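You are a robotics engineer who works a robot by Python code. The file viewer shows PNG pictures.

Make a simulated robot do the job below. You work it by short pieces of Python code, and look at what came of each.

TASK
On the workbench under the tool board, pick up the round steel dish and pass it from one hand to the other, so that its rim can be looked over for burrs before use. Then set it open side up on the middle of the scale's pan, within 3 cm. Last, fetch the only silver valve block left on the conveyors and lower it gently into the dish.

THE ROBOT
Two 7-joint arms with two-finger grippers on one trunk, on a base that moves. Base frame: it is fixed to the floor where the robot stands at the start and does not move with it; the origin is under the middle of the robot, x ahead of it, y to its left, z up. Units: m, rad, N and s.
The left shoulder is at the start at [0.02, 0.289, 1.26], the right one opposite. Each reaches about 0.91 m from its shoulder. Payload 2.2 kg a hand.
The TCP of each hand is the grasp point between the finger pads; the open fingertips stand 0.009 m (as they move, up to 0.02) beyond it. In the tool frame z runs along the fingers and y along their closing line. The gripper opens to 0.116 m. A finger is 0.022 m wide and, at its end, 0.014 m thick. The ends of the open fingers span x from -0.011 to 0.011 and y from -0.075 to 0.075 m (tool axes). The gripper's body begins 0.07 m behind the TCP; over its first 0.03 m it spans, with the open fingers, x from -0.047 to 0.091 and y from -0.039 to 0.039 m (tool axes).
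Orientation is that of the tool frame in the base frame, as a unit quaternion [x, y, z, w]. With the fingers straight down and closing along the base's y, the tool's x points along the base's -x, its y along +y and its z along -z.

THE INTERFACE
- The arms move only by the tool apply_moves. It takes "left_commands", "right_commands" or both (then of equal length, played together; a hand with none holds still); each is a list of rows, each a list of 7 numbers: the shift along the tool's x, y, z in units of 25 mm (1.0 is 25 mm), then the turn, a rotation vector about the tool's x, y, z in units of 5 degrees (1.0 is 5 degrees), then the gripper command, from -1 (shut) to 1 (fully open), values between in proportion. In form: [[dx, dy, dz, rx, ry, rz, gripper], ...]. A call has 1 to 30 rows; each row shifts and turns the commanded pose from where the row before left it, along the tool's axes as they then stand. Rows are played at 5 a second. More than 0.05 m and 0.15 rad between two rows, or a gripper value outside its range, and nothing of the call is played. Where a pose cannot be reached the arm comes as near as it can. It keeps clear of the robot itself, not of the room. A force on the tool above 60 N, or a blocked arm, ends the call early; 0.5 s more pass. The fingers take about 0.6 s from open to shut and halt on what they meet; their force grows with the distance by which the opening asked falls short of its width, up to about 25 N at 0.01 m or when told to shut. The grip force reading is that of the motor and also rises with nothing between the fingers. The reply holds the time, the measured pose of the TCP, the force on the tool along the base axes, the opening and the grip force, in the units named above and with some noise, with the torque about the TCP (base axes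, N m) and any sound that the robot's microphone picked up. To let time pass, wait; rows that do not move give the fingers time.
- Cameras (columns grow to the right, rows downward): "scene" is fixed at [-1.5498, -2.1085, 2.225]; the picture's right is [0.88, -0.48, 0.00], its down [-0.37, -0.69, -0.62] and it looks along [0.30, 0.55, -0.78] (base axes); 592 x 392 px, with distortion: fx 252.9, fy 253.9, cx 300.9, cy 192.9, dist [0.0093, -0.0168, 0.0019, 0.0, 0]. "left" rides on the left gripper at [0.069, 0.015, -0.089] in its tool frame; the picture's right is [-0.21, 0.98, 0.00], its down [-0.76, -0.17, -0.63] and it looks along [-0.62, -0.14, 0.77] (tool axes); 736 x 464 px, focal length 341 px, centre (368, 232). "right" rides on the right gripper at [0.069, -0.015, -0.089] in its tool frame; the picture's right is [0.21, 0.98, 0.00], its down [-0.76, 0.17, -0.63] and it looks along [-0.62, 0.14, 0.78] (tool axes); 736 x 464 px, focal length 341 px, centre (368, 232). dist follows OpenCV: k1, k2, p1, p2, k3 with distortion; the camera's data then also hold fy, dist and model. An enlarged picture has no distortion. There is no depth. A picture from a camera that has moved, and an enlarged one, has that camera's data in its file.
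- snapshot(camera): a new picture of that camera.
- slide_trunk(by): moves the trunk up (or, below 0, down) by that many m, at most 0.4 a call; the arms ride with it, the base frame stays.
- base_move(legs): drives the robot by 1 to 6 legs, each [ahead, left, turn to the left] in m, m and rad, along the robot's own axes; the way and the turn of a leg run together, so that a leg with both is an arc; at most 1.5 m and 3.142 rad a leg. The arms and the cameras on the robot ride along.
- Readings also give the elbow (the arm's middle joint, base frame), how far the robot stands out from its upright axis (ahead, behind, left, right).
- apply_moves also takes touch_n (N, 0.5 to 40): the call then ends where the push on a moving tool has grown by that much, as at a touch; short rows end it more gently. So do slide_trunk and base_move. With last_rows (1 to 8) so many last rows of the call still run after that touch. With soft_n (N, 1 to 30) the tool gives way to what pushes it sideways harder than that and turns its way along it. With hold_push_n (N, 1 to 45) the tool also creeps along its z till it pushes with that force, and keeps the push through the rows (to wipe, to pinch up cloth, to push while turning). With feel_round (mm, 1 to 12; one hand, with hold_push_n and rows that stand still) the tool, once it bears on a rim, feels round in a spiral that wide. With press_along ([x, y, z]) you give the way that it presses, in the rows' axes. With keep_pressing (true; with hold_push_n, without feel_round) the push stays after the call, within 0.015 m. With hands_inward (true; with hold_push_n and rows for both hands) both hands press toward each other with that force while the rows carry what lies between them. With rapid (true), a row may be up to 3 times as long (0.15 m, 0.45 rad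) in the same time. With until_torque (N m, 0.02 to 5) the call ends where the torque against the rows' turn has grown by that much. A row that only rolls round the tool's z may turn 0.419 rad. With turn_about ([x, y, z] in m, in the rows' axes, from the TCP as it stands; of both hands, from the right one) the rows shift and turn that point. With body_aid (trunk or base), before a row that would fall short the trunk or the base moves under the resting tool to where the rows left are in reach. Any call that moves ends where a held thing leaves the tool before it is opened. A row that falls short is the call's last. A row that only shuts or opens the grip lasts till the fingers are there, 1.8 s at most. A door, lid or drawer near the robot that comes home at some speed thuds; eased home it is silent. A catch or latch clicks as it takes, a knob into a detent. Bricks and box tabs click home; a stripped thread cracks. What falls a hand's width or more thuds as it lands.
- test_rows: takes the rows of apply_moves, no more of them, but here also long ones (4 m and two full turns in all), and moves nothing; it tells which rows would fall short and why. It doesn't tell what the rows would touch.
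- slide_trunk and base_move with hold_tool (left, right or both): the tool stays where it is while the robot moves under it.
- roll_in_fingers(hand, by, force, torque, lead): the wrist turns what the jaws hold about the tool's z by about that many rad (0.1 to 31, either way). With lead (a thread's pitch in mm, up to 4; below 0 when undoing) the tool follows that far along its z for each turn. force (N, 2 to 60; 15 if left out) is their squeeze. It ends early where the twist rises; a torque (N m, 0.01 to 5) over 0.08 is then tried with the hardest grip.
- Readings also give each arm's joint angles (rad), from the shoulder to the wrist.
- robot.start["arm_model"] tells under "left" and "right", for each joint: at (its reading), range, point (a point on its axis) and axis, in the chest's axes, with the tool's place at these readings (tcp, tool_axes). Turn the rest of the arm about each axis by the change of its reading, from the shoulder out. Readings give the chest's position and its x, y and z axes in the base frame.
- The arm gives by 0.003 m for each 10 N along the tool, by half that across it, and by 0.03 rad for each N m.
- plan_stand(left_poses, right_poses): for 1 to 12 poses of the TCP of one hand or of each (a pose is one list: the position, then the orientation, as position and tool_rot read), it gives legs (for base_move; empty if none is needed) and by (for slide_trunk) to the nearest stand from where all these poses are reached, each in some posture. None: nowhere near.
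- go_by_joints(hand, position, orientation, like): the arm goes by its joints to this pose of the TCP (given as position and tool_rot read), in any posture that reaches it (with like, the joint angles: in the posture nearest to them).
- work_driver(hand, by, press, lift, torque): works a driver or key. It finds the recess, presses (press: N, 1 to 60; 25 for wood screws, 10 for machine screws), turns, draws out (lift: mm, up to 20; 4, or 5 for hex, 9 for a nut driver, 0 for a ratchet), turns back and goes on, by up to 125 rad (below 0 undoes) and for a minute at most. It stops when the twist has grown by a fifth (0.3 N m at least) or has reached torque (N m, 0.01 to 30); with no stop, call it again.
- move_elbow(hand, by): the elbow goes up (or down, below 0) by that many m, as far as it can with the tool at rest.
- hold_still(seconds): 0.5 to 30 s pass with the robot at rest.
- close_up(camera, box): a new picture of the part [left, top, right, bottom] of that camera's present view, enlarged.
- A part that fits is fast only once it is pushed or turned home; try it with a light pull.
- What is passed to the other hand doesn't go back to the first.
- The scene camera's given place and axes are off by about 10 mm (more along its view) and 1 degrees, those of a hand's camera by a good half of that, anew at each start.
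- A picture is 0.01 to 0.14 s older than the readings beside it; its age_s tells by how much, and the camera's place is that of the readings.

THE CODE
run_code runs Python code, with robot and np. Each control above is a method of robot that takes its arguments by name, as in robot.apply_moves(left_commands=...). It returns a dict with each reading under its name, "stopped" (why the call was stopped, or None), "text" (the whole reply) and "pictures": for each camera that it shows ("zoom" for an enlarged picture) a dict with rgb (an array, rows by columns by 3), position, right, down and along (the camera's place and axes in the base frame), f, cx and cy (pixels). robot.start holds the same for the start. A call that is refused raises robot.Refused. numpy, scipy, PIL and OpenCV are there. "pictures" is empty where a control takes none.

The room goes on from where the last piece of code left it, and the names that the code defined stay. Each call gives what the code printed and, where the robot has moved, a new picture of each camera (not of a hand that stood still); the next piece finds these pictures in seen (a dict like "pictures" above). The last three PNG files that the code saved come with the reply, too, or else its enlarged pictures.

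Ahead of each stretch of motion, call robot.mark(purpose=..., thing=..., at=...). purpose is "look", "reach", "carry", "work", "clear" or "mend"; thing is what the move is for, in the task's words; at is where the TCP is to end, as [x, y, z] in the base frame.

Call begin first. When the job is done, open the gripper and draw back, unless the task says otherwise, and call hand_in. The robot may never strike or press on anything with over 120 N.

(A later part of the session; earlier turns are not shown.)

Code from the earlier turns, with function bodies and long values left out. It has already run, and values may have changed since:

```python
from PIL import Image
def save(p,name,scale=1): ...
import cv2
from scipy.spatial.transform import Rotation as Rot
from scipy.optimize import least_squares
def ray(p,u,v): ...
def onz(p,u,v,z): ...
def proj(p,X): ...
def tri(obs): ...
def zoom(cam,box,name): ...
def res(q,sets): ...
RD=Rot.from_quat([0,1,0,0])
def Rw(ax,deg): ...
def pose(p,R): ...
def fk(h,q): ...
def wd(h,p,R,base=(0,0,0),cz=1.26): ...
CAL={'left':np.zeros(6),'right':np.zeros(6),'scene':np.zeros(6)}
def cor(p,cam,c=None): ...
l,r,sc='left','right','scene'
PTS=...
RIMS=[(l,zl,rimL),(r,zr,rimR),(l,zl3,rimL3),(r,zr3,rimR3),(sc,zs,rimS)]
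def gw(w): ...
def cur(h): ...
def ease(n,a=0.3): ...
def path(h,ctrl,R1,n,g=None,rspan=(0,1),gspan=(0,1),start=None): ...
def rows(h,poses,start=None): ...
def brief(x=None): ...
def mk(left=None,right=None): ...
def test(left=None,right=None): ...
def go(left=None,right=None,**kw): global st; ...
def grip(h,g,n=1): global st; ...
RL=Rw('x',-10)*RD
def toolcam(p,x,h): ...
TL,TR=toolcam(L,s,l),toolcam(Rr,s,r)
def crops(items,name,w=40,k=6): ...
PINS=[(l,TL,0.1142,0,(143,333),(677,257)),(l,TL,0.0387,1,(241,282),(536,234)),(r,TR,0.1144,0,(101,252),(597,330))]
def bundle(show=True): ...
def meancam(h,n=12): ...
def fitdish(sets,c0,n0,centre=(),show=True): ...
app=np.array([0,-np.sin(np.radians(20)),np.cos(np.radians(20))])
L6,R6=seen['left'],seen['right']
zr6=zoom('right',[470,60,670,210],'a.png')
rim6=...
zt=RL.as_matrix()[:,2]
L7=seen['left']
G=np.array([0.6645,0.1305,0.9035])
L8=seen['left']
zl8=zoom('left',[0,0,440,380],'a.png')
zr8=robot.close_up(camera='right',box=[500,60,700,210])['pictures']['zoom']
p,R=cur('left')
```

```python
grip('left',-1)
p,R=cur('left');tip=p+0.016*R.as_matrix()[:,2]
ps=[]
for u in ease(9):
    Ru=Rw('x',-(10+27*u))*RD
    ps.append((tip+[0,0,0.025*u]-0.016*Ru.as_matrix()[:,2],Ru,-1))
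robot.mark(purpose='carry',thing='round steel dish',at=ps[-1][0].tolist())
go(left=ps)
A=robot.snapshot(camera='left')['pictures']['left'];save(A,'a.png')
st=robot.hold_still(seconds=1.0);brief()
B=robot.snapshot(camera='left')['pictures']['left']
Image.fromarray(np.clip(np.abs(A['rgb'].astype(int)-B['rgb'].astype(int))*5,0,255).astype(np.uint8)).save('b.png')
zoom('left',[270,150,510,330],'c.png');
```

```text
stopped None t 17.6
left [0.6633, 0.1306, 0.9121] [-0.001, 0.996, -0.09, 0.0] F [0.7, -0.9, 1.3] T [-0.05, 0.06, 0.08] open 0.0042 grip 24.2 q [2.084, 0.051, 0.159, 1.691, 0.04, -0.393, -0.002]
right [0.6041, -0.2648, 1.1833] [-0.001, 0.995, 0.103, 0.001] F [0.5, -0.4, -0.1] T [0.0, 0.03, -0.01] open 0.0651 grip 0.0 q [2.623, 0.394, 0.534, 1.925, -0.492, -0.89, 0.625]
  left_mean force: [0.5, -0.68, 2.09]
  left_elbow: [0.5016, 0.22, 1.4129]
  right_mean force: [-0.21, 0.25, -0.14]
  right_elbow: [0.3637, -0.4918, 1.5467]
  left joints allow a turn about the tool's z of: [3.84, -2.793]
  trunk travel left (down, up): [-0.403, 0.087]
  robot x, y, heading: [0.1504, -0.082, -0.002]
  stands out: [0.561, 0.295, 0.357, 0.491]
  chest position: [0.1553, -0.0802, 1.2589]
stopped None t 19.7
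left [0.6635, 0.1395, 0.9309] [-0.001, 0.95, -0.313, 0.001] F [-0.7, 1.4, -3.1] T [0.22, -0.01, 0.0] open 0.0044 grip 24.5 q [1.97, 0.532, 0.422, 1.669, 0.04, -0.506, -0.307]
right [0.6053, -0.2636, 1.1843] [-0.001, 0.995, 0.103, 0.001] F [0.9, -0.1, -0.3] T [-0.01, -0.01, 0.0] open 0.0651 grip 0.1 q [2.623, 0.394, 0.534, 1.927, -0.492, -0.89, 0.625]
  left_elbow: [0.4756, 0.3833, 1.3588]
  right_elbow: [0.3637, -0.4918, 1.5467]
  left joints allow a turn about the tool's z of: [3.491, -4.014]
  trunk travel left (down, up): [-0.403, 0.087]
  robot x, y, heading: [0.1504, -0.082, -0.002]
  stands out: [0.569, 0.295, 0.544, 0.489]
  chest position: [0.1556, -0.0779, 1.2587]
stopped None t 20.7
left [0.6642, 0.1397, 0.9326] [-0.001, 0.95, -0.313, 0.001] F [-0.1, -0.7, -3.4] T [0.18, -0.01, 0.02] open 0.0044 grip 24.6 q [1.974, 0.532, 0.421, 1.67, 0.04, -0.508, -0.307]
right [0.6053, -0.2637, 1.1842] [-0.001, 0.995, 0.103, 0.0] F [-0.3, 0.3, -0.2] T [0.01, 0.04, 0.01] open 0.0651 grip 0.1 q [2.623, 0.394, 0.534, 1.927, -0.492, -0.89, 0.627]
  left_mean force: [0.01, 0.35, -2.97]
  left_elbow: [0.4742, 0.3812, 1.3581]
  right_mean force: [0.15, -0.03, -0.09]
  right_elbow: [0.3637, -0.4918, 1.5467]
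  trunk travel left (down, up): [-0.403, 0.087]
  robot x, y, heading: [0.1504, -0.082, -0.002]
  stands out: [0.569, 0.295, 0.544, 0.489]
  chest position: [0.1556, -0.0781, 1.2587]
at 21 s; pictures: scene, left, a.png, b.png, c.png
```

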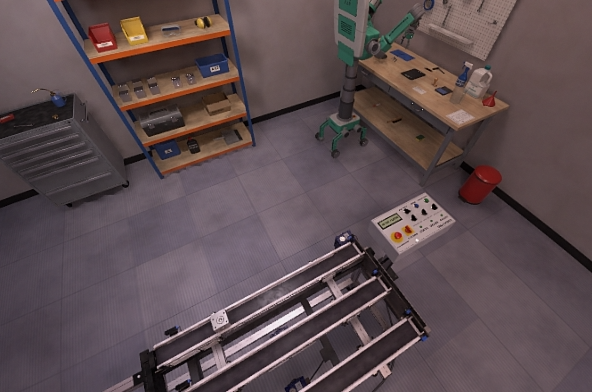

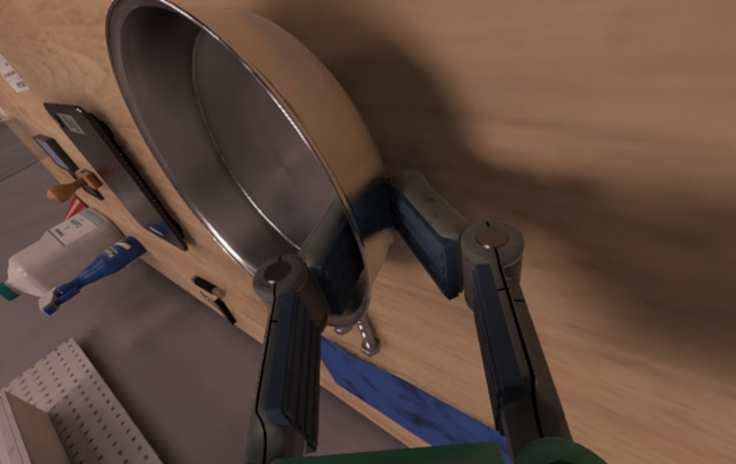

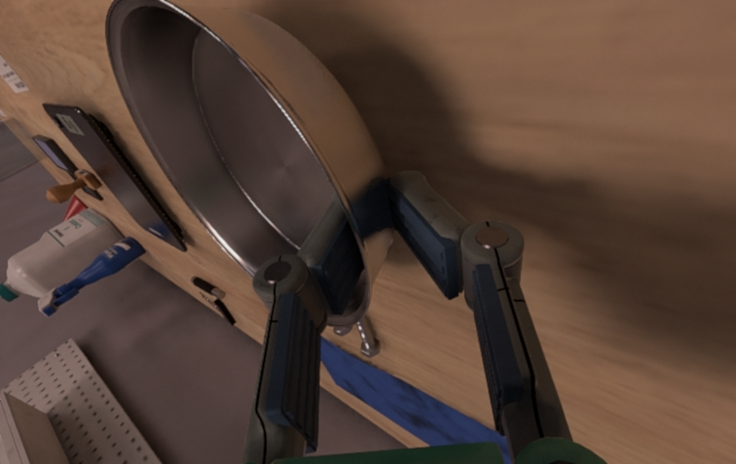

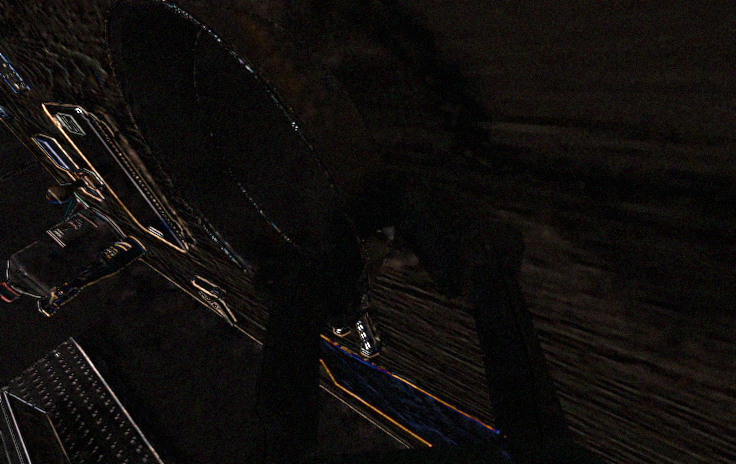

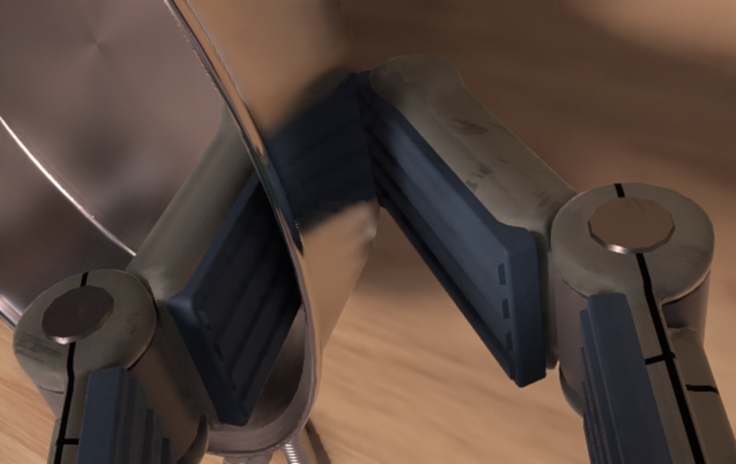

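```python
rimB=[(106,30),(110,7),(112,72),(130,122),(160,178),(195,222),(240,266),(175,4),(205,24),(245,61),(285,109),(320,163),(348,215),(369,285),(362,315),(345,326)]
c,n=fitdish([(l,B,rimB)],[0.664,0.06,0.94],[0,0,1],centre=[(l,B,283,168)])
p,R=cur('left');cT=R.inv().apply(c-p);nT=R.inv().apply(n);print(cT,nT,'depth',-(np.array([0,0,0.018])-cT)@nT)
zr10=zoom('right',[500,50,700,210],'a.png')
def creep(A,B,box=(110,10,360,200)):
    # shift of the rim's outline between two pictures of the holding hand's camera
    out=[]
    for (u,v) in [(112,72),(130,122),(160,178)]:
        a=A['rgb'][v-8:v+8,u-10:u+10].astype(float).mean(2);b=B['rgb'][v-8:v+8,u-10:u+10].astype(float).mean(2)
        out.append(np.round(cv2.phaseCorrelate(a,b)[0],2))
    return out
print(creep(A,B))
```

```text
rim centre [0.6633 0.0623 0.938 ] n [-0.036 -0.029  0.999] tilt 2.6 res [-0.9 -0.  -0.1  1.4  2.9  0.2 -3.8  0.7  0.7  0.2 -0.6 -1.9 -0.7  1.6
  0.4 -1.  -0.3 -0.4]
[ 0.0011126  -0.06543877  0.04171366] [ 0.03430646 -0.61686945 -0.78631746] depth 0.021758886021231983
[array([0.03, 0.04]), array([0.24, 0.1 ]), array([ 0.35, -0.17])]
at 21 s; pictures: a.png
```

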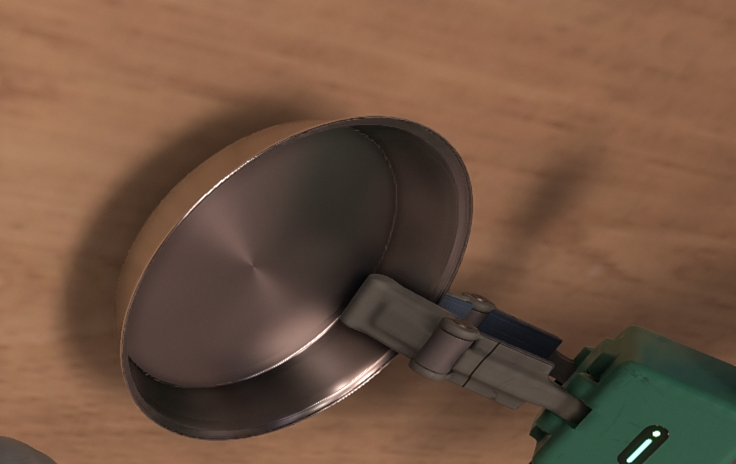

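```python
HC=np.array([0.66,-0.08,0.985])
RLh=Rw('x',-37)*RD; RRh=Rw('x',34)*RD
pL=HC-RLh.apply(cT)
tipR=HC+[0,-0.067,-0.025]; GRp=tipR-0.018*RRh.as_matrix()[:,2]
p,R=cur('left')
pl=path('left',[p+[0,-0.05,0.03],pL],RLh,16)
pr=path('right',[GRp+0.12*app,GRp+0.062*app],RRh,16,g=gw(0.03),rspan=(0,0.9),gspan=(0,0.4))
t=test(left=pl,right=pr)
if 'every row is in reach' in t['text']:
    robot.mark(purpose='carry',thing='round steel dish',at=pL.tolist())
    go(left=pl,right=pr)
```

```text
left_commands 16 max step 0.013437691995066482 max turn 0.0008615829008156673
right_commands 16 max step 0.01638173997256112 max turn 0.038404431721745694
every row is in reach
stopped None t 24.9
left [0.6607, -0.0015, 0.9793] [0.003, 0.948, -0.318, 0.0] F [-0.5, -0.1, -2.4] T [0.18, 0.0, 0.01] open 0.0044 grip 24.9 q [2.035, 0.272, 0.532, 1.714, 0.145, -0.393, -0.124]
right [0.6587, -0.1776, 1.0344] [0.0, 0.957, 0.292, -0.001] F [0.0, -0.1, 0.3] T [-0.02, -0.01, -0.02] open 0.0284 grip 0.0 q [2.094, 0.433, 0.684, 1.777, -0.421, -0.503, 0.408]
  left_elbow: [0.4984, 0.2946, 1.3961]
  right_elbow: [0.4763, -0.5012, 1.4071]
  left joints allow a turn about the tool's z of: [3.84, -3.84]
  right joints allow a turn about the tool's z of: [3.665, -3.84]
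  trunk travel left (down, up): [-0.403, 0.087]
  robot x, y, heading: [0.152, -0.0804, 0.002]
  stands out: [0.566, 0.295, 0.446, 0.504]
  chest position: [0.1563, -0.0795, 1.2594]
at 25 s; pictures: scene, right, left
```

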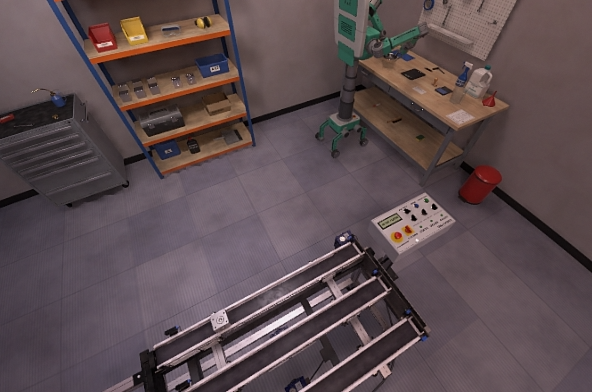

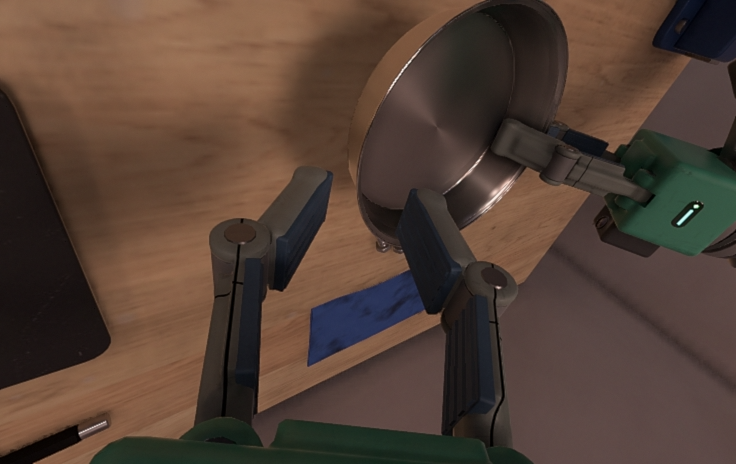

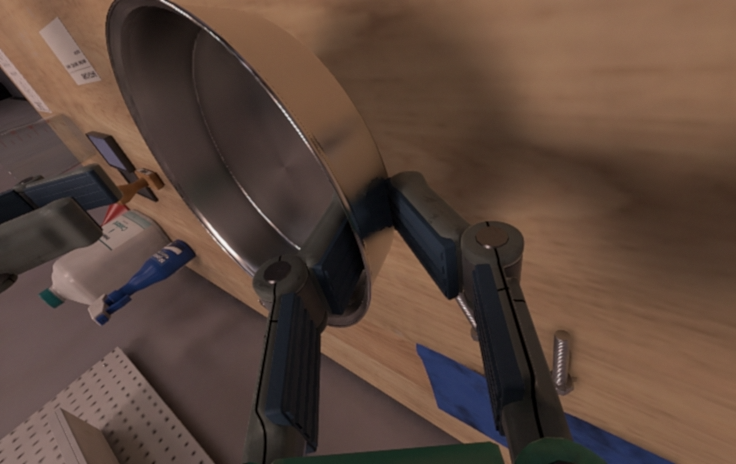

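```python
L9,R9=seen['left'],seen['right']
print(creep(B,L9))
zr11=zoom('right',[330,0,590,250],'a.png')
zl11=zoom('left',[60,0,420,340],'b.png')
```

```text
[array([-0.33, -0.32]), array([ 0.02, -0.47]), array([  1.7 , -17.77])]
at 25 s; pictures: a.png, b.png
```

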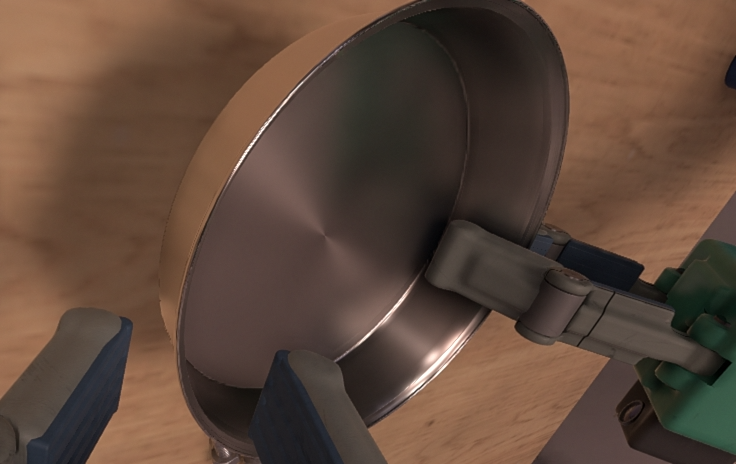

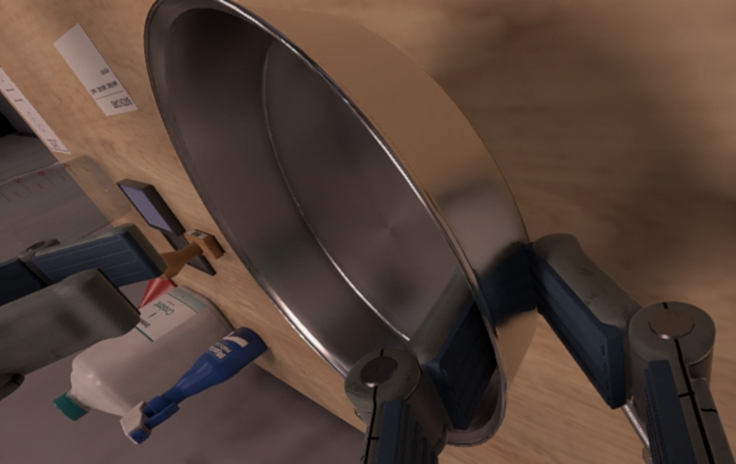

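```python
rimR11=[(176,345),(183,285),(205,222),(240,160),(285,98),(335,48),(385,14),(525,3),(556,36),(569,95),(564,150),(545,220),(181,392),(200,430),(230,451),(400,405),(440,372),(475,333)]
rimL11=[(144,35),(151,8),(149,85),(168,140),(195,195),(235,258),(280,316),(325,362),(240,6),(285,38),(340,88),(390,146),(435,208),(470,270),(497,340),(506,400),(495,435),(468,446)]
c,n=fitdish([(r,zr11,rimR11),(l,zl11,rimL11)],HC,[0,0,1])
cr,nr=fitdish([(r,zr11,rimR11)],HC,[0,0,1])
cl,nl=fitdish([(l,zl11,rimL11)],HC,[0,0,1])
fc=tri([(cor(zr11,r),325,235),(cor(zl11,l),384,229)]);print(fc,(c-fc[0])@n)
botL=[(330,18),(375,34),(420,68),(465,120),(500,178),(525,232)]
botR=[(345,15),(290,46),(245,85),(200,148),(170,215),(160,275)]
th=np.linspace(0,2*np.pi,3000);a=np.cross(n,[1,0,0]);a/=np.linalg.norm(a);b=np.cross(n,a)
def Fb(x):
    C=c-x[0]*n+x[1]*(np.outer(np.cos(th),a)+np.outer(np.sin(th),b));o=[]
    for cam,p,pts in((l,zl11,botL),(r,zr11,botR)):
        U=proj(cor(p,cam),C).astype(np.float32)
        o+=[cv2.pointPolygonTest(U,(float(u),float(v)),True) for u,v in pts]
    return o
f=least_squares(Fb,[0.033,0.066],diff_step=1e-3);print('bottom edge depth, radius',f.x,np.round(f.fun,1))
p,R=cur('right')
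for X in ([0.011,0.0142,0.018],[-0.011,0.0142,0.018],[0.011,-0.0142,0.018],[-0.011,-0.0142,0.018]):
    W=p+R.apply(X);print(X,np.round(proj(cor(zr11,r),W)),np.round(proj(cor(zl11,l),W)))
p,R=cur('left');tp=p+R.apply([0,0,0.018]);d=(c-tp)@n;print('left tip depth',d,'r',np.linalg.norm(tp-c+d*n))
```

```text
rim centre [ 0.6608 -0.0736  0.9878] n [-0.021 -0.029  0.999] tilt 2.1 res [ -2.1  -0.7  -0.8  -2.1  -0.6   0.8   0.7  -1.2   0.2  -0.7  -1.    1.5
  -1.8  -2.1  -4.   -3.1  -1.2  -1.   -2.2  -3.   -0.3   0.2   0.7   0.3
  -0.3  -2.7   0.4  -0.4   0.1  -0.4  -0.   -1.2  -4.3  -8.4 -13.1 -11.4]
rim centre [ 0.6609 -0.0723  0.9867] n [-0.019 -0.032  0.999] tilt 2.1 res [-0.6  0.3 -0.2 -1.7 -0.3  1.   0.9 -0.9  0.5 -0.3 -0.4  2.2  0.5  1.
 -0.6 -1.3  0.3  0.2]
rim centre [ 0.6611 -0.0784  0.9857] n [-0.022 -0.017  1.   ] tilt 1.6 res [-0.5 -0.1  0.2  0.2  0.4  0.2  0.2 -1.3  1.1 -0.4 -0.2 -0.5  0.5  0.4
 -0.6 -0.4  0.8 -0.2]
(array([ 0.65956838, -0.07440485,  0.959678  ]), [0.0002540992254561061, 0.0002540992254562838]) 0.028044635056380055
bottom edge depth, radius [0.02568254 0.06570036] [ 4.2 -0.9 -2.2 -0.9  1.8  2.2 -2.9 -1.  -1.6 -0.1 -0.1  1.8]
[0.011, 0.0142, 0.018] [[273. 346.]] [[ 81. 266.]]
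[-0.011, 0.0142, 0.018] [[243. 433.]] [[127. 314.]]
[0.011, -0.0142, 0.018] [[126. 316.]] [[109. 233.]]
[-0.011, -0.0142, 0.018] [[110. 408.]] [[148. 278.]]
left tip depth 0.024633149760517718 r 0.06055066897329409
at 25 s; pictures: none, as the robot has not moved
```

```python
rimR6=[(170,325),(178,283),(205,228),(245,172),(295,129),(350,98),(410,81),(460,84),(500,107),(522,160),(517,215),(490,275),(445,330),(390,372),(330,400),(270,414),(215,404),(180,372)]
rimL8=[(60,19),(120,24),(190,40),(260,67),(330,105),(390,152),(440,210),(478,275),(495,335),(484,390),(445,429),(400,444),(280,432),(200,406),(120,368),(50,320),(5,277),(15,32)]
CIRC=[dict(x0=[0.666,0.09,0.918],flat=True,rims=RIMS,cen=PTS['dishc']),
      dict(x0=[0.664,0.063,0.918],flat=True,rims=[(l,L6,rim6),(r,zr6,rimR6),(l,zl8,rimL8)],cen=[(l,L6,378,99),(r,zr6,303,234),(l,zl8,285,256)]),
      dict(x0=[0.661,-0.075,0.987],flat=False,rims=[(r,zr11,rimR11),(l,zl11,rimL11)],cen=[(r,zr11,325,235),(l,zl11,384,229)])]
PINS2=PINS+[(r,TR,0.0284,2,(240,233),(494,277))]
PTS['c1'].append((r,R9,310,309));PTS['c4'].append((r,R9,307,367));PTS['c1'].append((l,L9,416,344));PTS['c4'].append((l,L9,437,406))
PTS['card'].append((l,zl11,137,110))
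PTS['lcd1'].append((r,R6,238,88));PTS['lcd2'].append((r,R6,237,112));PTS['lcd3'].append((r,R6,170,78));PTS['lcd4'].append((r,R6,172,103))
th=np.linspace(0,2*np.pi,721)
def rimres(p,cen,n,rad,pts):
    a=np.cross(n,[1,0,0]);a/=np.linalg.norm(a);b=np.cross(n,a)
    U=proj(p,cen+rad*(np.outer(np.cos(th),a)+np.outer(np.sin(th),b)));P=np.array(pts,float)
    i=np.argmin(((U[None,:-1]-P[:,None])**2).sum(2),1);t=U[i+1]-U[i];t/=np.linalg.norm(t,axis=1)[:,None];e=P-U[i]
    return t[:,0]*e[:,1]-t[:,1]*e[:,0]
def bundle2():
    names=[n for n in PTS if n!='dishc'];X0=[tri([(p,u,v) for c,p,u,v in PTS[n]])[0] for n in names];k0=18+3*len(names)
    x0=np.r_[CAL[l],CAL[r],CAL[sc],np.ravel(X0),0.012,0.058,0.037,0.034,-0.033,-0.021,-0.02,0.0746,0.029,np.ravel([c['x0']+[0,0] for c in CIRC])]
    def F(x):
        C={l:x[:6],r:x[6:12],sc:x[12:18]};out=[];cache={}
        def cc(p,c):
            if id(p) not in cache: cache[id(p)]=cor(p,c,C[c])
            return cache[id(p)]
        sg=lambda p:np.hypot(1.0,p['f']*0.002)
        for c in C:
            k=1.0 if c==sc else 0.6
            out+=list(C[c][:3]/(0.015*k))+list(C[c][3:]/(0.008*k))
        for i,n in enumerate(names):
            for c,p,u,v in PTS[n]: out+=list((proj(cc(p,c),x[18+3*i:21+3*i])[0]-[u,v])/sg(p))
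        w=x[k0:k0+7];rad,dep=x[k0+7:k0+9]
        for j,ci in enumerate(CIRC):
            q=x[k0+9+5*j:k0+14+5*j];n=np.array([q[3],q[4],1]);n/=np.linalg.norm(n)
            if ci['flat']: out+=list(q[3:]/0.002)+[(q[2]-x[k0+11])/0.0003]
            for c,p,pts in ci['rims']: out+=list(rimres(cc(p,c),q[:3],n,rad,pts)/sg(p)/1.5)
            for c,p,u,v in ci['cen']: out+=list((proj(cc(p,c),q[:3]-dep*n)[0]-[u,v])/sg(p))
        for c,p,op,k,a,b in PINS2:
            out+=list(((proj(cc(p,c),np.array([[w[0],-w[1+k],w[4+k]],[w[0],w[1+k],w[4+k]]]))-np.array([a,b]))/1.5).ravel())
        out.append((w[0]-0.0125)/0.002)
        return np.array(out)
    f=least_squares(F,x0,loss='soft_l1',max_nfev=25);x=f.x
    sd=np.sqrt(np.diag(np.linalg.inv(f.jac.T@f.jac)))
    CAL[l],CAL[r],CAL[sc]=x[:6],x[6:12],x[12:18]
    print('rms',np.sqrt(np.mean(f.fun**2)),'max',np.abs(f.fun).max())
    for c in CAL: print(c,np.round(CAL[c],4))
    for i,n in enumerate(names): print(n,np.round(x[18+3*i:21+3*i],4),np.round(sd[18+3*i:21+3*i],4))
    print('pins',np.round(x[k0:k0+7],4),'rad,dep',x[k0+7:k0+9]);print(np.round(x[k0+9:].reshape(-1,5),4));print(np.round(sd[k0+9:].reshape(-1,5),4))
    return {n:x[18+3*i:21+3*i] for i,n in enumerate(names)},x[k0+7:k0+9],x[k0+9:].reshape(-1,5)
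XP,(RAD,DEP),CC=bundle2()
c=CC[2,:3];n=np.r_[CC[2,3:],1];n/=np.linalg.norm(n)
p,R=cur('right')
for X in ([0.011,0.0142,0.018],[-0.011,0.0142,0.018],[0.011,-0.0142,0.018],[-0.011,-0.0142,0.018]):
    W=p+R.apply(X);print(X,np.round(proj(cor(zr11,r),W)),np.round(proj(cor(zl11,l),W)))
p,R=cur('left');tp=p+R.apply([0,0,0.018]);d=(c-tp)@n;print('left tip depth',d,'r',np.linalg.norm(tp-c+d*n),'cT',R.inv().apply(c-p),R.inv().apply(n))
```

```text
rms 0.7330620108294488 max 7.029803939309738
left [-0.0072  0.0036  0.     -0.0057 -0.0014  0.0026]
right [ 0.0006 -0.0101 -0.0174  0.0018 -0.0012 -0.0017]
scene [-0.004   0.0033  0.0026  0.0002 -0.0015 -0.0002]
b1 [ 0.8012 -0.0362  0.885 ] [0.0029 0.0009 0.0015]
b2 [0.8088 0.0039 0.8845] [0.0029 0.0009 0.0016]
b3 [0.8176 0.0443 0.8851] [0.0031 0.001  0.002 ]
c1 [ 0.9362 -0.0894  0.8824] [0.0033 0.0009 0.0015]
c2 [0.9208 0.1903 0.8811] [0.0038 0.001  0.0022]
c3 [1.0651 0.2022 0.8832] [0.0051 0.0014 0.0025]
c4 [ 1.0805 -0.0775  0.8838] [0.0039 0.0011 0.0018]
lcd1 [ 0.6658 -0.331   0.9   ] [0.003  0.0009 0.0017]
lcd2 [ 0.6898 -0.3313  0.9002] [0.003  0.0009 0.0017]
lcd3 [ 0.6645 -0.3902  0.9034] [0.0034 0.0012 0.0035]
lcd4 [ 0.6886 -0.3908  0.9029] [0.0035 0.0013 0.0034]
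logo [ 0.8539 -0.3617  0.9009] [0.0033 0.0013 0.0019]
knot [ 0.5533 -0.2291  0.885 ] [0.0033 0.0013 0.005 ]
card [ 0.6451 -0.5473  0.8819] [0.0032 0.0018 0.0018]
corner [1.1487 0.5577 0.8908] [0.0178 0.0205 0.01  ]
pins [ 0.012   0.0581  0.0366  0.0338 -0.0384 -0.0263 -0.0251] rad,dep [0.07465584 0.02940367]
[[ 6.659e-01  9.010e-02  9.217e-01 -1.000e-04  0.000e+00]
 [ 6.648e-01  6.380e-02  9.216e-01  1.300e-03 -8.000e-04]
 [ 6.601e-01 -7.460e-02  9.900e-01 -2.410e-02 -2.490e-02]]
[[0.0028 0.0005 0.001  0.0019 0.0019]
 [0.0028 0.0004 0.0009 0.0025 0.0021]
 [0.0028 0.0004 0.0008 0.0041 0.0034]]
[0.011, 0.0142, 0.018] [[271. 337.]] [[ 91. 260.]]
[-0.011, 0.0142, 0.018] [[242. 422.]] [[135. 308.]]
[0.011, -0.0142, 0.018] [[129. 307.]] [[117. 228.]]
[-0.011, -0.0142, 0.018] [[113. 398.]] [[155. 273.]]
left tip depth 0.02660570822035198 r 0.06163228889242446 cT [ 0.00013602 -0.06479015  0.03556759] [ 0.02201233 -0.62267964 -0.7821672 ]
at 25 s; pictures: none, as the robot has not moved
```

```python
cr,nr=fitdish([(r,zr11,rimR11)],HC,[0,0,1])
cl,nl=fitdish([(l,zl11,rimL11)],HC,[0,0,1])
p,R=cur('left');cTl=R.inv().apply(cl-p);nTl=R.inv().apply(nl);tp=p+R.apply([0,0,0.016]);dl=(cl-tp)@nl;rl=np.linalg.norm(tp-cl+dl*nl);print('left',cTl,nTl,dl,rl)
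yv=np.cross(nr,[1,0,0]);yv/=np.linalg.norm(yv);xv=np.cross(yv,nr);Rd=Rot.from_matrix(np.array([xv,yv,nr]).T)
RRh=Rd*Rw('x',35)*RD
tipR=cr-rl*yv-dl*nr;GRp=tipR-RRh.apply([0,0,0.016]);print(GRp)
robot.mark(purpose='reach',thing='round steel dish',at=GRp.tolist())
go(right=path('right',[GRp+0.004*nr],RRh,6))
zr12=zoom('right',[316,0,676,340],'a.png')
zl12=zoom('left',[40,20,340,220],'b.png')
```

```text
rim centre [ 0.6604 -0.0747  0.9902] n [-0.02  -0.032  0.999] tilt 2.1 res [-0.6  0.3 -0.2 -1.7 -0.3  1.   0.9 -0.9  0.5 -0.3 -0.4  2.2  0.5  1.
 -0.6 -1.3  0.3  0.2]
rim centre [ 0.6605 -0.0757  0.9894] n [-0.023 -0.019  1.   ] tilt 1.7 res [-0.5 -0.1  0.2  0.2  0.4  0.2  0.2 -1.3  1.1 -0.4 -0.2 -0.5  0.5  0.4
 -0.6 -0.4  0.8 -0.2]
left [-0.00022914 -0.06527138  0.03668998] [ 0.02148285 -0.61792896 -0.78594038] 0.02406706595452896 0.0641034863159403
[ 0.66059233 -0.14762063  0.97696809]
stopped None t 26.6
left [0.6609, -0.0012, 0.9792] [0.003, 0.948, -0.318, -0.001] F [-0.4, -0.4, -3.0] T [0.2, -0.02, -0.01] open 0.0044 grip 24.6 q [2.037, 0.272, 0.532, 1.714, 0.145, -0.394, -0.122]
right [0.6605, -0.1485, 0.9815] [-0.003, 0.948, 0.317, 0.007] F [-0.6, 0.0, -0.7] T [0.04, -0.05, 0.03] open 0.0284 grip 0.1 q [1.937, 0.396, 0.728, 1.73, -0.454, -0.386, 0.375]
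  left_elbow: [0.4984, 0.2946, 1.3961]
  right_elbow: [0.4987, -0.4917, 1.3596]
  right joints allow a turn about the tool's z of: [3.84, -3.84]
  trunk travel left (down, up): [-0.403, 0.087]
  robot x, y, heading: [0.152, -0.0805, 0.002]
  stands out: [0.563, 0.295, 0.446, 0.49]
  chest position: [0.1558, -0.0799, 1.2576]
at 27 s; pictures: scene, right, a.png, b.png
```

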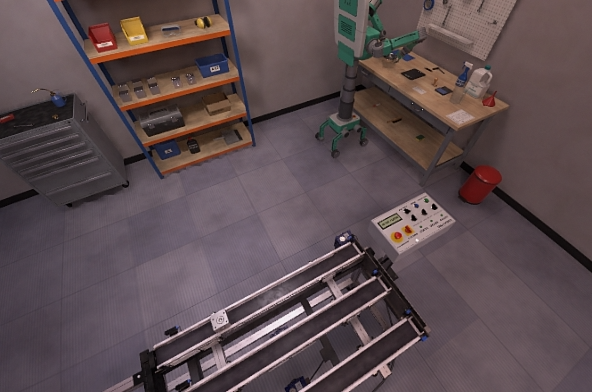

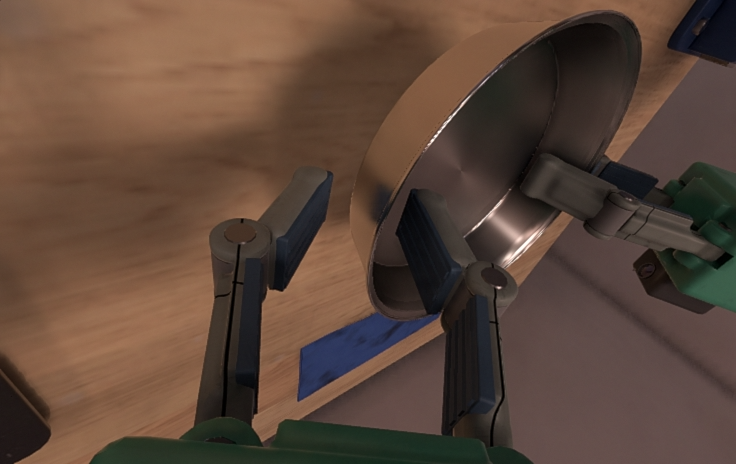

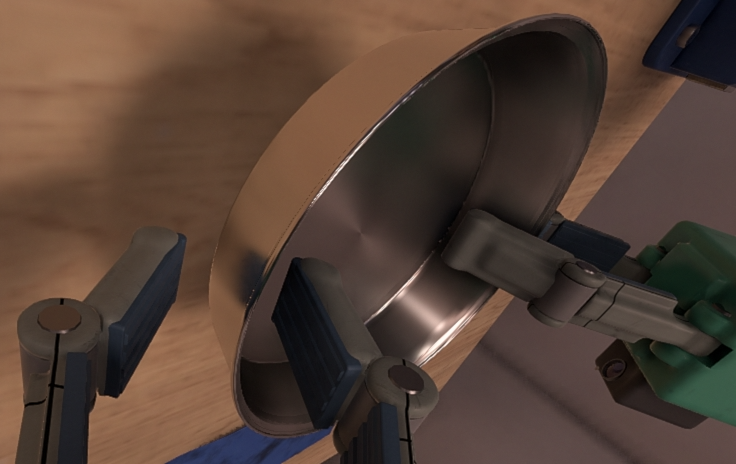

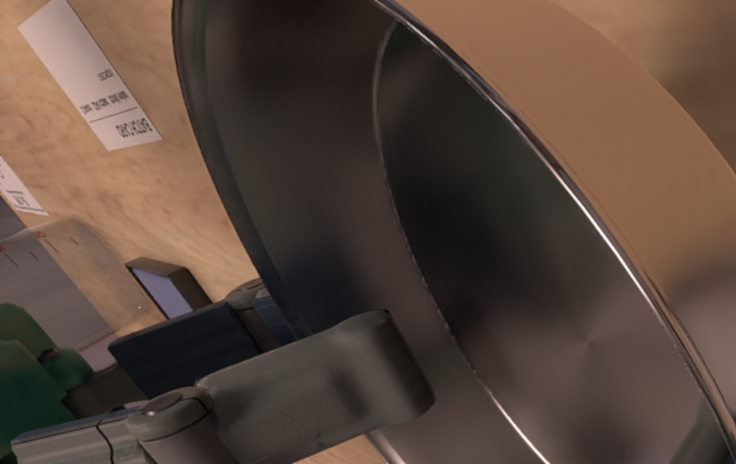

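```python
rimR12=[(233,385),(240,335),(262,275),(300,210),(350,150),(405,94),(460,50),(510,24),(555,13),(590,24),(607,62),(601,112),(583,160),(555,212),(240,416),(265,435),(300,436),(440,349),(475,315)]
cr,nr=fitdish([(r,zr12,rimR12)],HC,[0,0,1],centre=[(r,zr12,361,232)])
p,R=cur('right');tp=p+R.apply([0,0,0.016]);d=(cr-tp)@nr;print('right',R.inv().apply(cr-p),R.inv().apply(nr),d,np.linalg.norm(tp-cr+d*nr))
print(tri([(cor(zr12,r),361,232),(cor(zl12,l),588,343)]))
# back corners of the inner fingertips seen from the other hand
pl_,Rl_=cur('left')
for nm,pp,RR_,cam,im,uvs in (('left',pl_,Rl_,r,zr12,[(470,211),(442,260)]),('right',p,R,l,zl12,[(386,312),(435,398)])):
    for uv,xx in zip(uvs,(0.010,-0.010)):
        o,dd=ray(cor(im,cam),*uv);o=RR_.inv().apply(o-pp);dd=RR_.inv().apply(dd)
        yy=(-0.0022-0.013) if nm=='left' else (0.0142+0.013)
        X=o+dd*(yy-o[1])/dd[1];print(nm,np.round(X,4),'depth',(cr-(pp+RR_.apply(X)))@nr)
```

```text
rim centre [ 0.66   -0.0738  0.9902] n [-0.025 -0.039  0.999] tilt 2.6 res [-0.9 -0.7  1.2  1.9 -0.6 -0.3  0.7 -0.2 -0.  -0.4  0.2  0.4  0.1  0.1
  0.2  0.2  0.9 -1.4 -0.9 -0.8 -0. ]
right [0.00027203 0.06491835 0.03800968] [ 0.00955547  0.5698682  -0.82168055] 0.018912575040003363 0.06588782893012067
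(array([ 0.66059812, -0.07268945,  0.96064396]), [9.267447931982333e-05, 9.267447931992464e-05])
left [ 0.0102 -0.0152  0.0196] depth 0.019079910870034158
left [-0.013  -0.0152  0.0186] depth 0.018915406097969913
right [0.0115 0.0272 0.0237] depth 0.009641319853823844
right [-0.0103  0.0272  0.0237] depth 0.009847848539121774
at 27 s; pictures: none, as the robot has not moved
```

```python
p,R=cur('right');tg=p-0.006*nr+[0,0.0008,0]
robot.mark(purpose='reach',thing='round steel dish',at=tg.tolist())
go(right=path('right',[tg],RRh,3,g=gw(0.014)))
grip('right',-1,2)
zr13=zoom('right',[226,150,466,330],'a.png')
zl13=zoom('left',[40,20,340,220],'b.png')
```

```text
stopped None t 27.6
left [0.6607, -0.0013, 0.9793] [0.002, 0.948, -0.318, 0.0] F [0.5, 0.0, -3.4] T [0.23, 0.02, -0.04] open 0.0044 grip 24.8 q [2.037, 0.272, 0.532, 1.714, 0.145, -0.394, -0.122]
right [0.6608, -0.1464, 0.9744] [-0.005, 0.949, 0.315, 0.012] F [0.5, 0.5, 0.9] T [0.0, 0.06, 0.0] open 0.0133 grip 0.1 q [1.929, 0.387, 0.724, 1.726, -0.456, -0.372, 0.374]
  left_elbow: [0.4984, 0.2946, 1.3961]
  right_elbow: [0.5019, -0.4859, 1.3591]
  right joints allow a turn about the tool's z of: [3.84, -3.84]
  trunk travel left (down, up): [-0.403, 0.087]
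  robot x, y, heading: [0.1519, -0.0805, 0.002]
  stands out: [0.562, 0.295, 0.446, 0.487]
  chest position: [0.1556, -0.0799, 1.2576]
stopped None t 28.5
left [0.6628, -0.0031, 0.9797] [0.002, 0.948, -0.319, -0.002] F [2.2, 0.0, -2.0] T [0.18, 0.04, 0.05] open 0.0044 grip 24.6 q [2.037, 0.272, 0.532, 1.71, 0.147, -0.396, -0.122]
right [0.6606, -0.1467, 0.9746] [-0.007, 0.949, 0.314, 0.01] F [-2.2, -0.8, -0.5] T [-0.04, -0.1, 0.34] open 0.0029 grip 23.3 q [1.93, 0.384, 0.724, 1.726, -0.457, -0.375, 0.372]
  left_mean force: [1.22, -0.12, -2.67]
  left_elbow: [0.4984, 0.2946, 1.3961]
  right_mean force: [-1.38, 0.09, -0.4]
  right_elbow: [0.5022, -0.4874, 1.3565]
  right joints allow a turn about the tool's z of: [3.84, -3.84]
  trunk travel left (down, up): [-0.403, 0.087]
  robot x, y, heading: [0.1519, -0.0805, 0.002]
  stands out: [0.562, 0.295, 0.446, 0.485]
  chest position: [0.1557, -0.08, 1.2576]
at 29 s; pictures: scene, right, a.png, b.png
```

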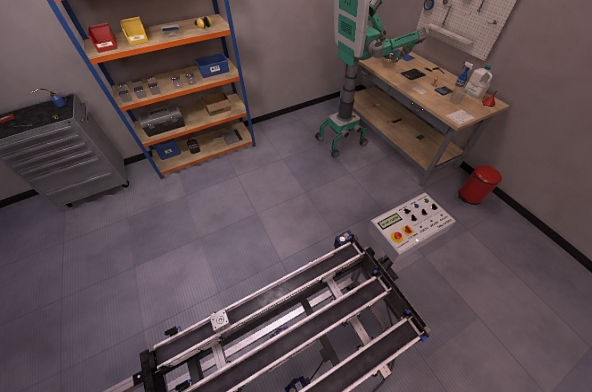

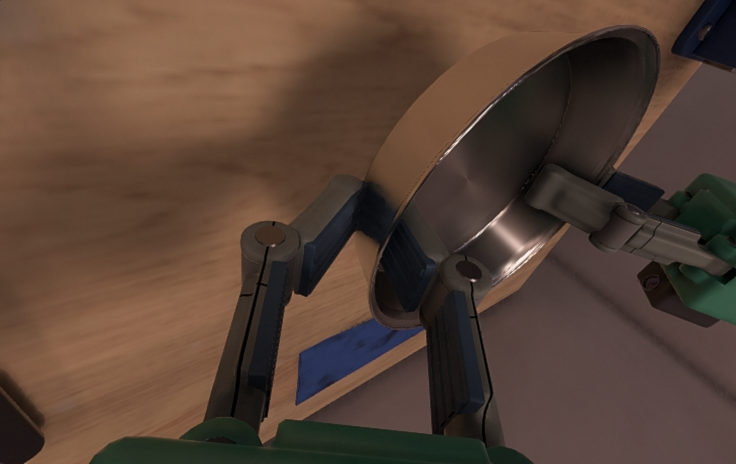

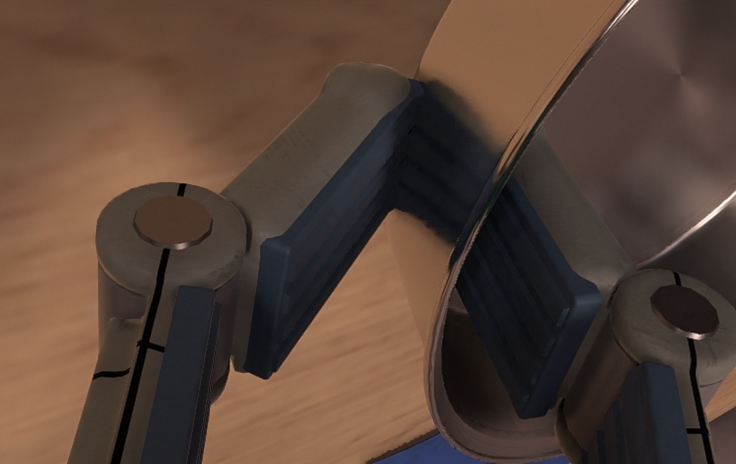

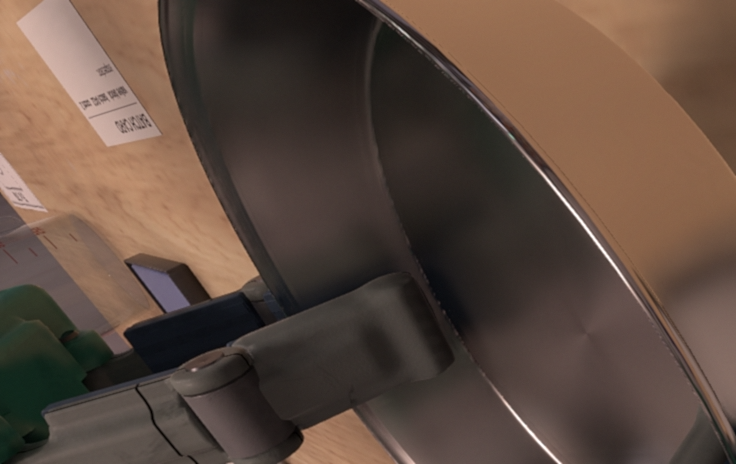

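```python
RA=seen['right']
st=robot.hold_still(seconds=0.5);brief()
RB=robot.snapshot(camera='right')['pictures']['right']
Image.fromarray(np.clip(np.abs(RA['rgb'].astype(int)-RB['rgb'].astype(int))*5,0,255).astype(np.uint8)).save('a.png')
zr14=zoom('right',[320,160,420,260],'b.png')
zl14=zoom('left',[335,160,435,260],'c.png')
```

```text
stopped None t 29.0
left [0.6625, -0.003, 0.9795] [0.002, 0.948, -0.319, -0.001] F [2.6, 0.0, -2.0] T [0.18, 0.06, 0.02] open 0.0044 grip 24.5 q [2.037, 0.272, 0.532, 1.712, 0.147, -0.396, -0.122]
right [0.6606, -0.1467, 0.9746] [-0.009, 0.95, 0.313, 0.01] F [-2.7, 0.0, 0.1] T [-0.03, -0.06, 0.3] open 0.0029 grip 23.3 q [1.93, 0.384, 0.723, 1.724, -0.457, -0.377, 0.372]
  left_mean force: [2.72, -0.16, -2.43]
  left_elbow: [0.4984, 0.2946, 1.3961]
  right_mean force: [-2.87, -0.06, -0.05]
  right_elbow: [0.5022, -0.4874, 1.3565]
  trunk travel left (down, up): [-0.403, 0.087]
  robot x, y, heading: [0.1519, -0.0805, 0.002]
  stands out: [0.562, 0.295, 0.446, 0.485]
  chest position: [0.1557, -0.08, 1.2576]
at 29 s; pictures: scene, a.png, b.png, c.png
```

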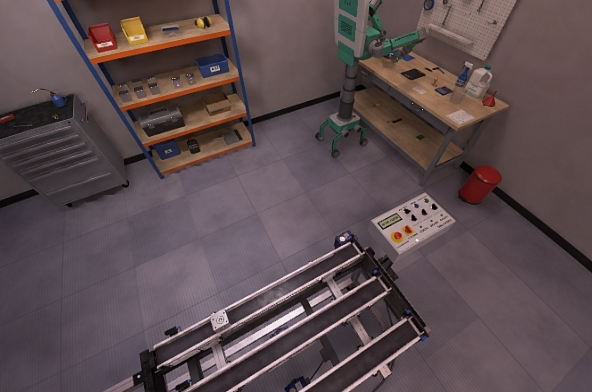

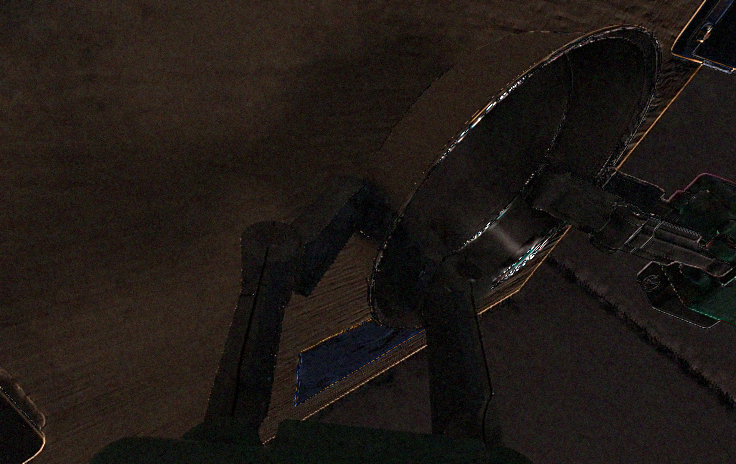

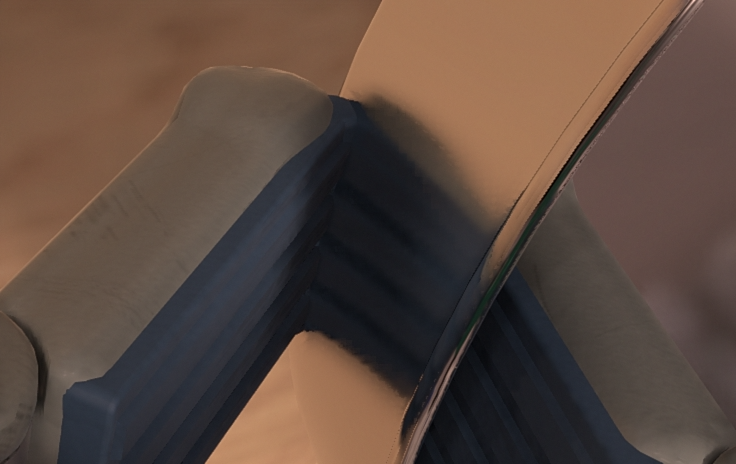

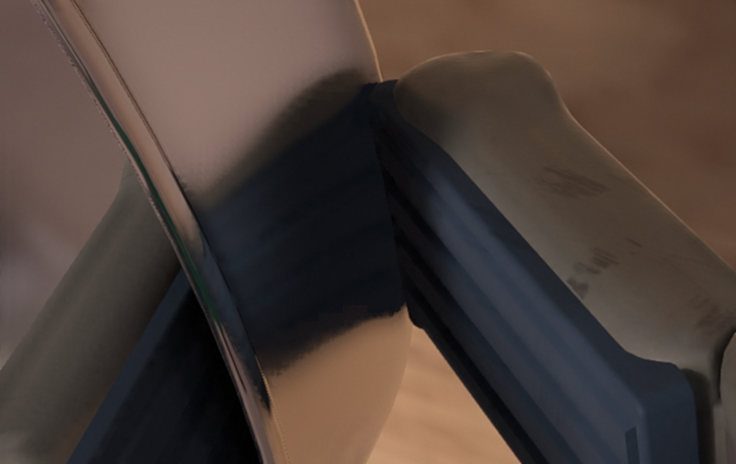

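```python
p,R=cur('right');cD=cr+[0.001,-0.001,0]
Q=Rot.from_rotvec(np.radians(-9)*nr)
tg=cD+Q.apply(p-cD)-0.0005*nr;RRh2=Q*RRh
robot.mark(purpose='reach',thing='round steel dish',at=tg.tolist())
grip('right',gw(0.015))
go(right=path('right',[tg],RRh2,4))
grip('right',-1,4)
```

```text
stopped None t 29.8
left [0.6606, -0.0032, 0.9797] [0.003, 0.948, -0.318, -0.001] F [-0.5, 1.1, -3.9] T [0.17, -0.01, 0.04] open 0.0044 grip 24.6 q [2.037, 0.272, 0.532, 1.714, 0.145, -0.393, -0.122]
right [0.6614, -0.1469, 0.975] [-0.002, 0.949, 0.314, 0.013] F [-0.7, 0.3, -0.7] T [0.01, 0.03, 0.03] open 0.0132 grip 0.0 q [1.936, 0.38, 0.717, 1.728, -0.454, -0.365, 0.384]
  left_mean force: [1.49, 0.2, -2.89]
  left_elbow: [0.4984, 0.2946, 1.3961]
  right_mean force: [-1.37, 0.15, -0.19]
  right_elbow: [0.5009, -0.4865, 1.3598]
  right joints allow a turn about the tool's z of: [3.84, -3.84]
  trunk travel left (down, up): [-0.403, 0.087]
  robot x, y, heading: [0.1519, -0.0805, 0.002]
  stands out: [0.562, 0.295, 0.446, 0.485]
  chest position: [0.1557, -0.08, 1.2576]
stopped None t 30.9
left [0.6608, -0.0029, 0.9799] [0.003, 0.948, -0.318, 0.0] F [0.6, 0.0, -2.7] T [0.23, -0.04, -0.01] open 0.0044 grip 24.5 q [2.037, 0.272, 0.532, 1.714, 0.145, -0.394, -0.122]
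right [0.6475, -0.1458, 0.9739] [0.072, 0.945, 0.317, 0.033] F [0.5, -0.6, 0.1] T [0.0, -0.02, 0.0] open 0.0132 grip 0.0 q [1.998, 0.351, 0.635, 1.838, -0.405, -0.182, 0.503]
  left_elbow: [0.4984, 0.2946, 1.3961]
  right_elbow: [0.4957, -0.4752, 1.3832]
  right joints allow a turn about the tool's z of: [3.84, -4.189]
  trunk travel left (down, up): [-0.403, 0.087]
  robot x, y, heading: [0.152, -0.0804, 0.002]
  stands out: [0.561, 0.295, 0.446, 0.472]
  chest position: [0.1555, -0.0798, 1.2576]
stopped None t 32.3
left [0.6624, -0.0018, 0.9802] [0.003, 0.948, -0.318, -0.001] F [2.6, 0.1, -2.3] T [0.23, 0.07, -0.08] open 0.0044 grip 24.4 q [2.037, 0.271, 0.532, 1.71, 0.145, -0.4, -0.122]
right [0.6471, -0.1455, 0.9739] [0.066, 0.946, 0.315, 0.03] F [-3.1, -1.7, -0.2] T [-0.12, -0.08, 0.44] open 0.0044 grip 24.8 q [1.997, 0.351, 0.641, 1.833, -0.41, -0.195, 0.494]
  left_mean force: [1.59, 0.01, -2.65]
  left_elbow: [0.4984, 0.2946, 1.3961]
  right_mean force: [-1.63, -0.13, -0.11]
  right_elbow: [0.4964, -0.4722, 1.3786]
  right joints allow a turn about the tool's z of: [3.84, -4.189]
  trunk travel left (down, up): [-0.403, 0.087]
  robot x, y, heading: [0.1519, -0.0805, 0.002]
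  stands out: [0.562, 0.295, 0.446, 0.472]
  chest position: [0.1556, -0.0799, 1.2576]
at 32 s; pictures: scene, right
```

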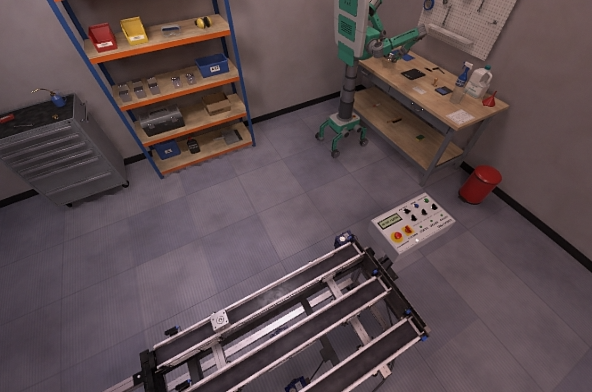

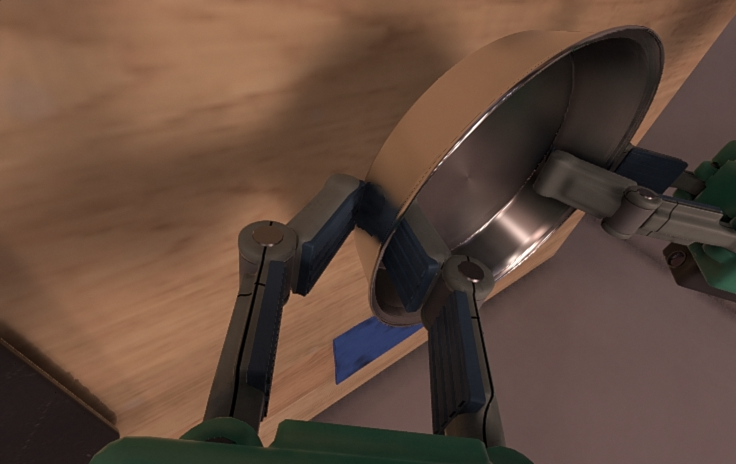

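```python
RA=seen['right']
robot.mark(purpose='clear',thing='round steel dish',at=st['left_position'])
grip('left',gw(0.036),3)
RB=robot.snapshot(camera='right')['pictures']['right']
Image.fromarray(((RA['rgb'].astype(int)+RB['rgb'].astype(int))*0.8).clip(0,255).astype(np.uint8)).save('a.png')
```

```text
stopped None t 33.7
left [0.6606, -0.002, 0.9799] [0.003, 0.948, -0.318, -0.001] F [0.1, 0.6, 1.0] T [0.0, -0.03, 0.02] open 0.0341 grip 0.2 q [2.039, 0.271, 0.532, 1.712, 0.145, -0.398, -0.12]
right [0.6493, -0.1466, 0.9729] [0.073, 0.946, 0.314, 0.031] F [-0.3, 0.3, 0.2] T [-0.21, 0.06, -0.02] open 0.0044 grip 24.7 q [2.0, 0.344, 0.632, 1.833, -0.403, -0.187, 0.506]
  left_mean force: [1.01, 0.04, -0.68]
  left_elbow: [0.4984, 0.2946, 1.3961]
  right_mean force: [-0.84, -0.07, -0.01]
  right_elbow: [0.5017, -0.4725, 1.3822]
  left joints allow a turn about the tool's z of: [3.84, -3.84]
  trunk travel left (down, up): [-0.403, 0.087]
  robot x, y, heading: [0.1519, -0.0805, 0.002]
  stands out: [0.562, 0.295, 0.446, 0.47]
  chest position: [0.1556, -0.0799, 1.2576]
at 34 s; pictures: scene, left, a.png
```

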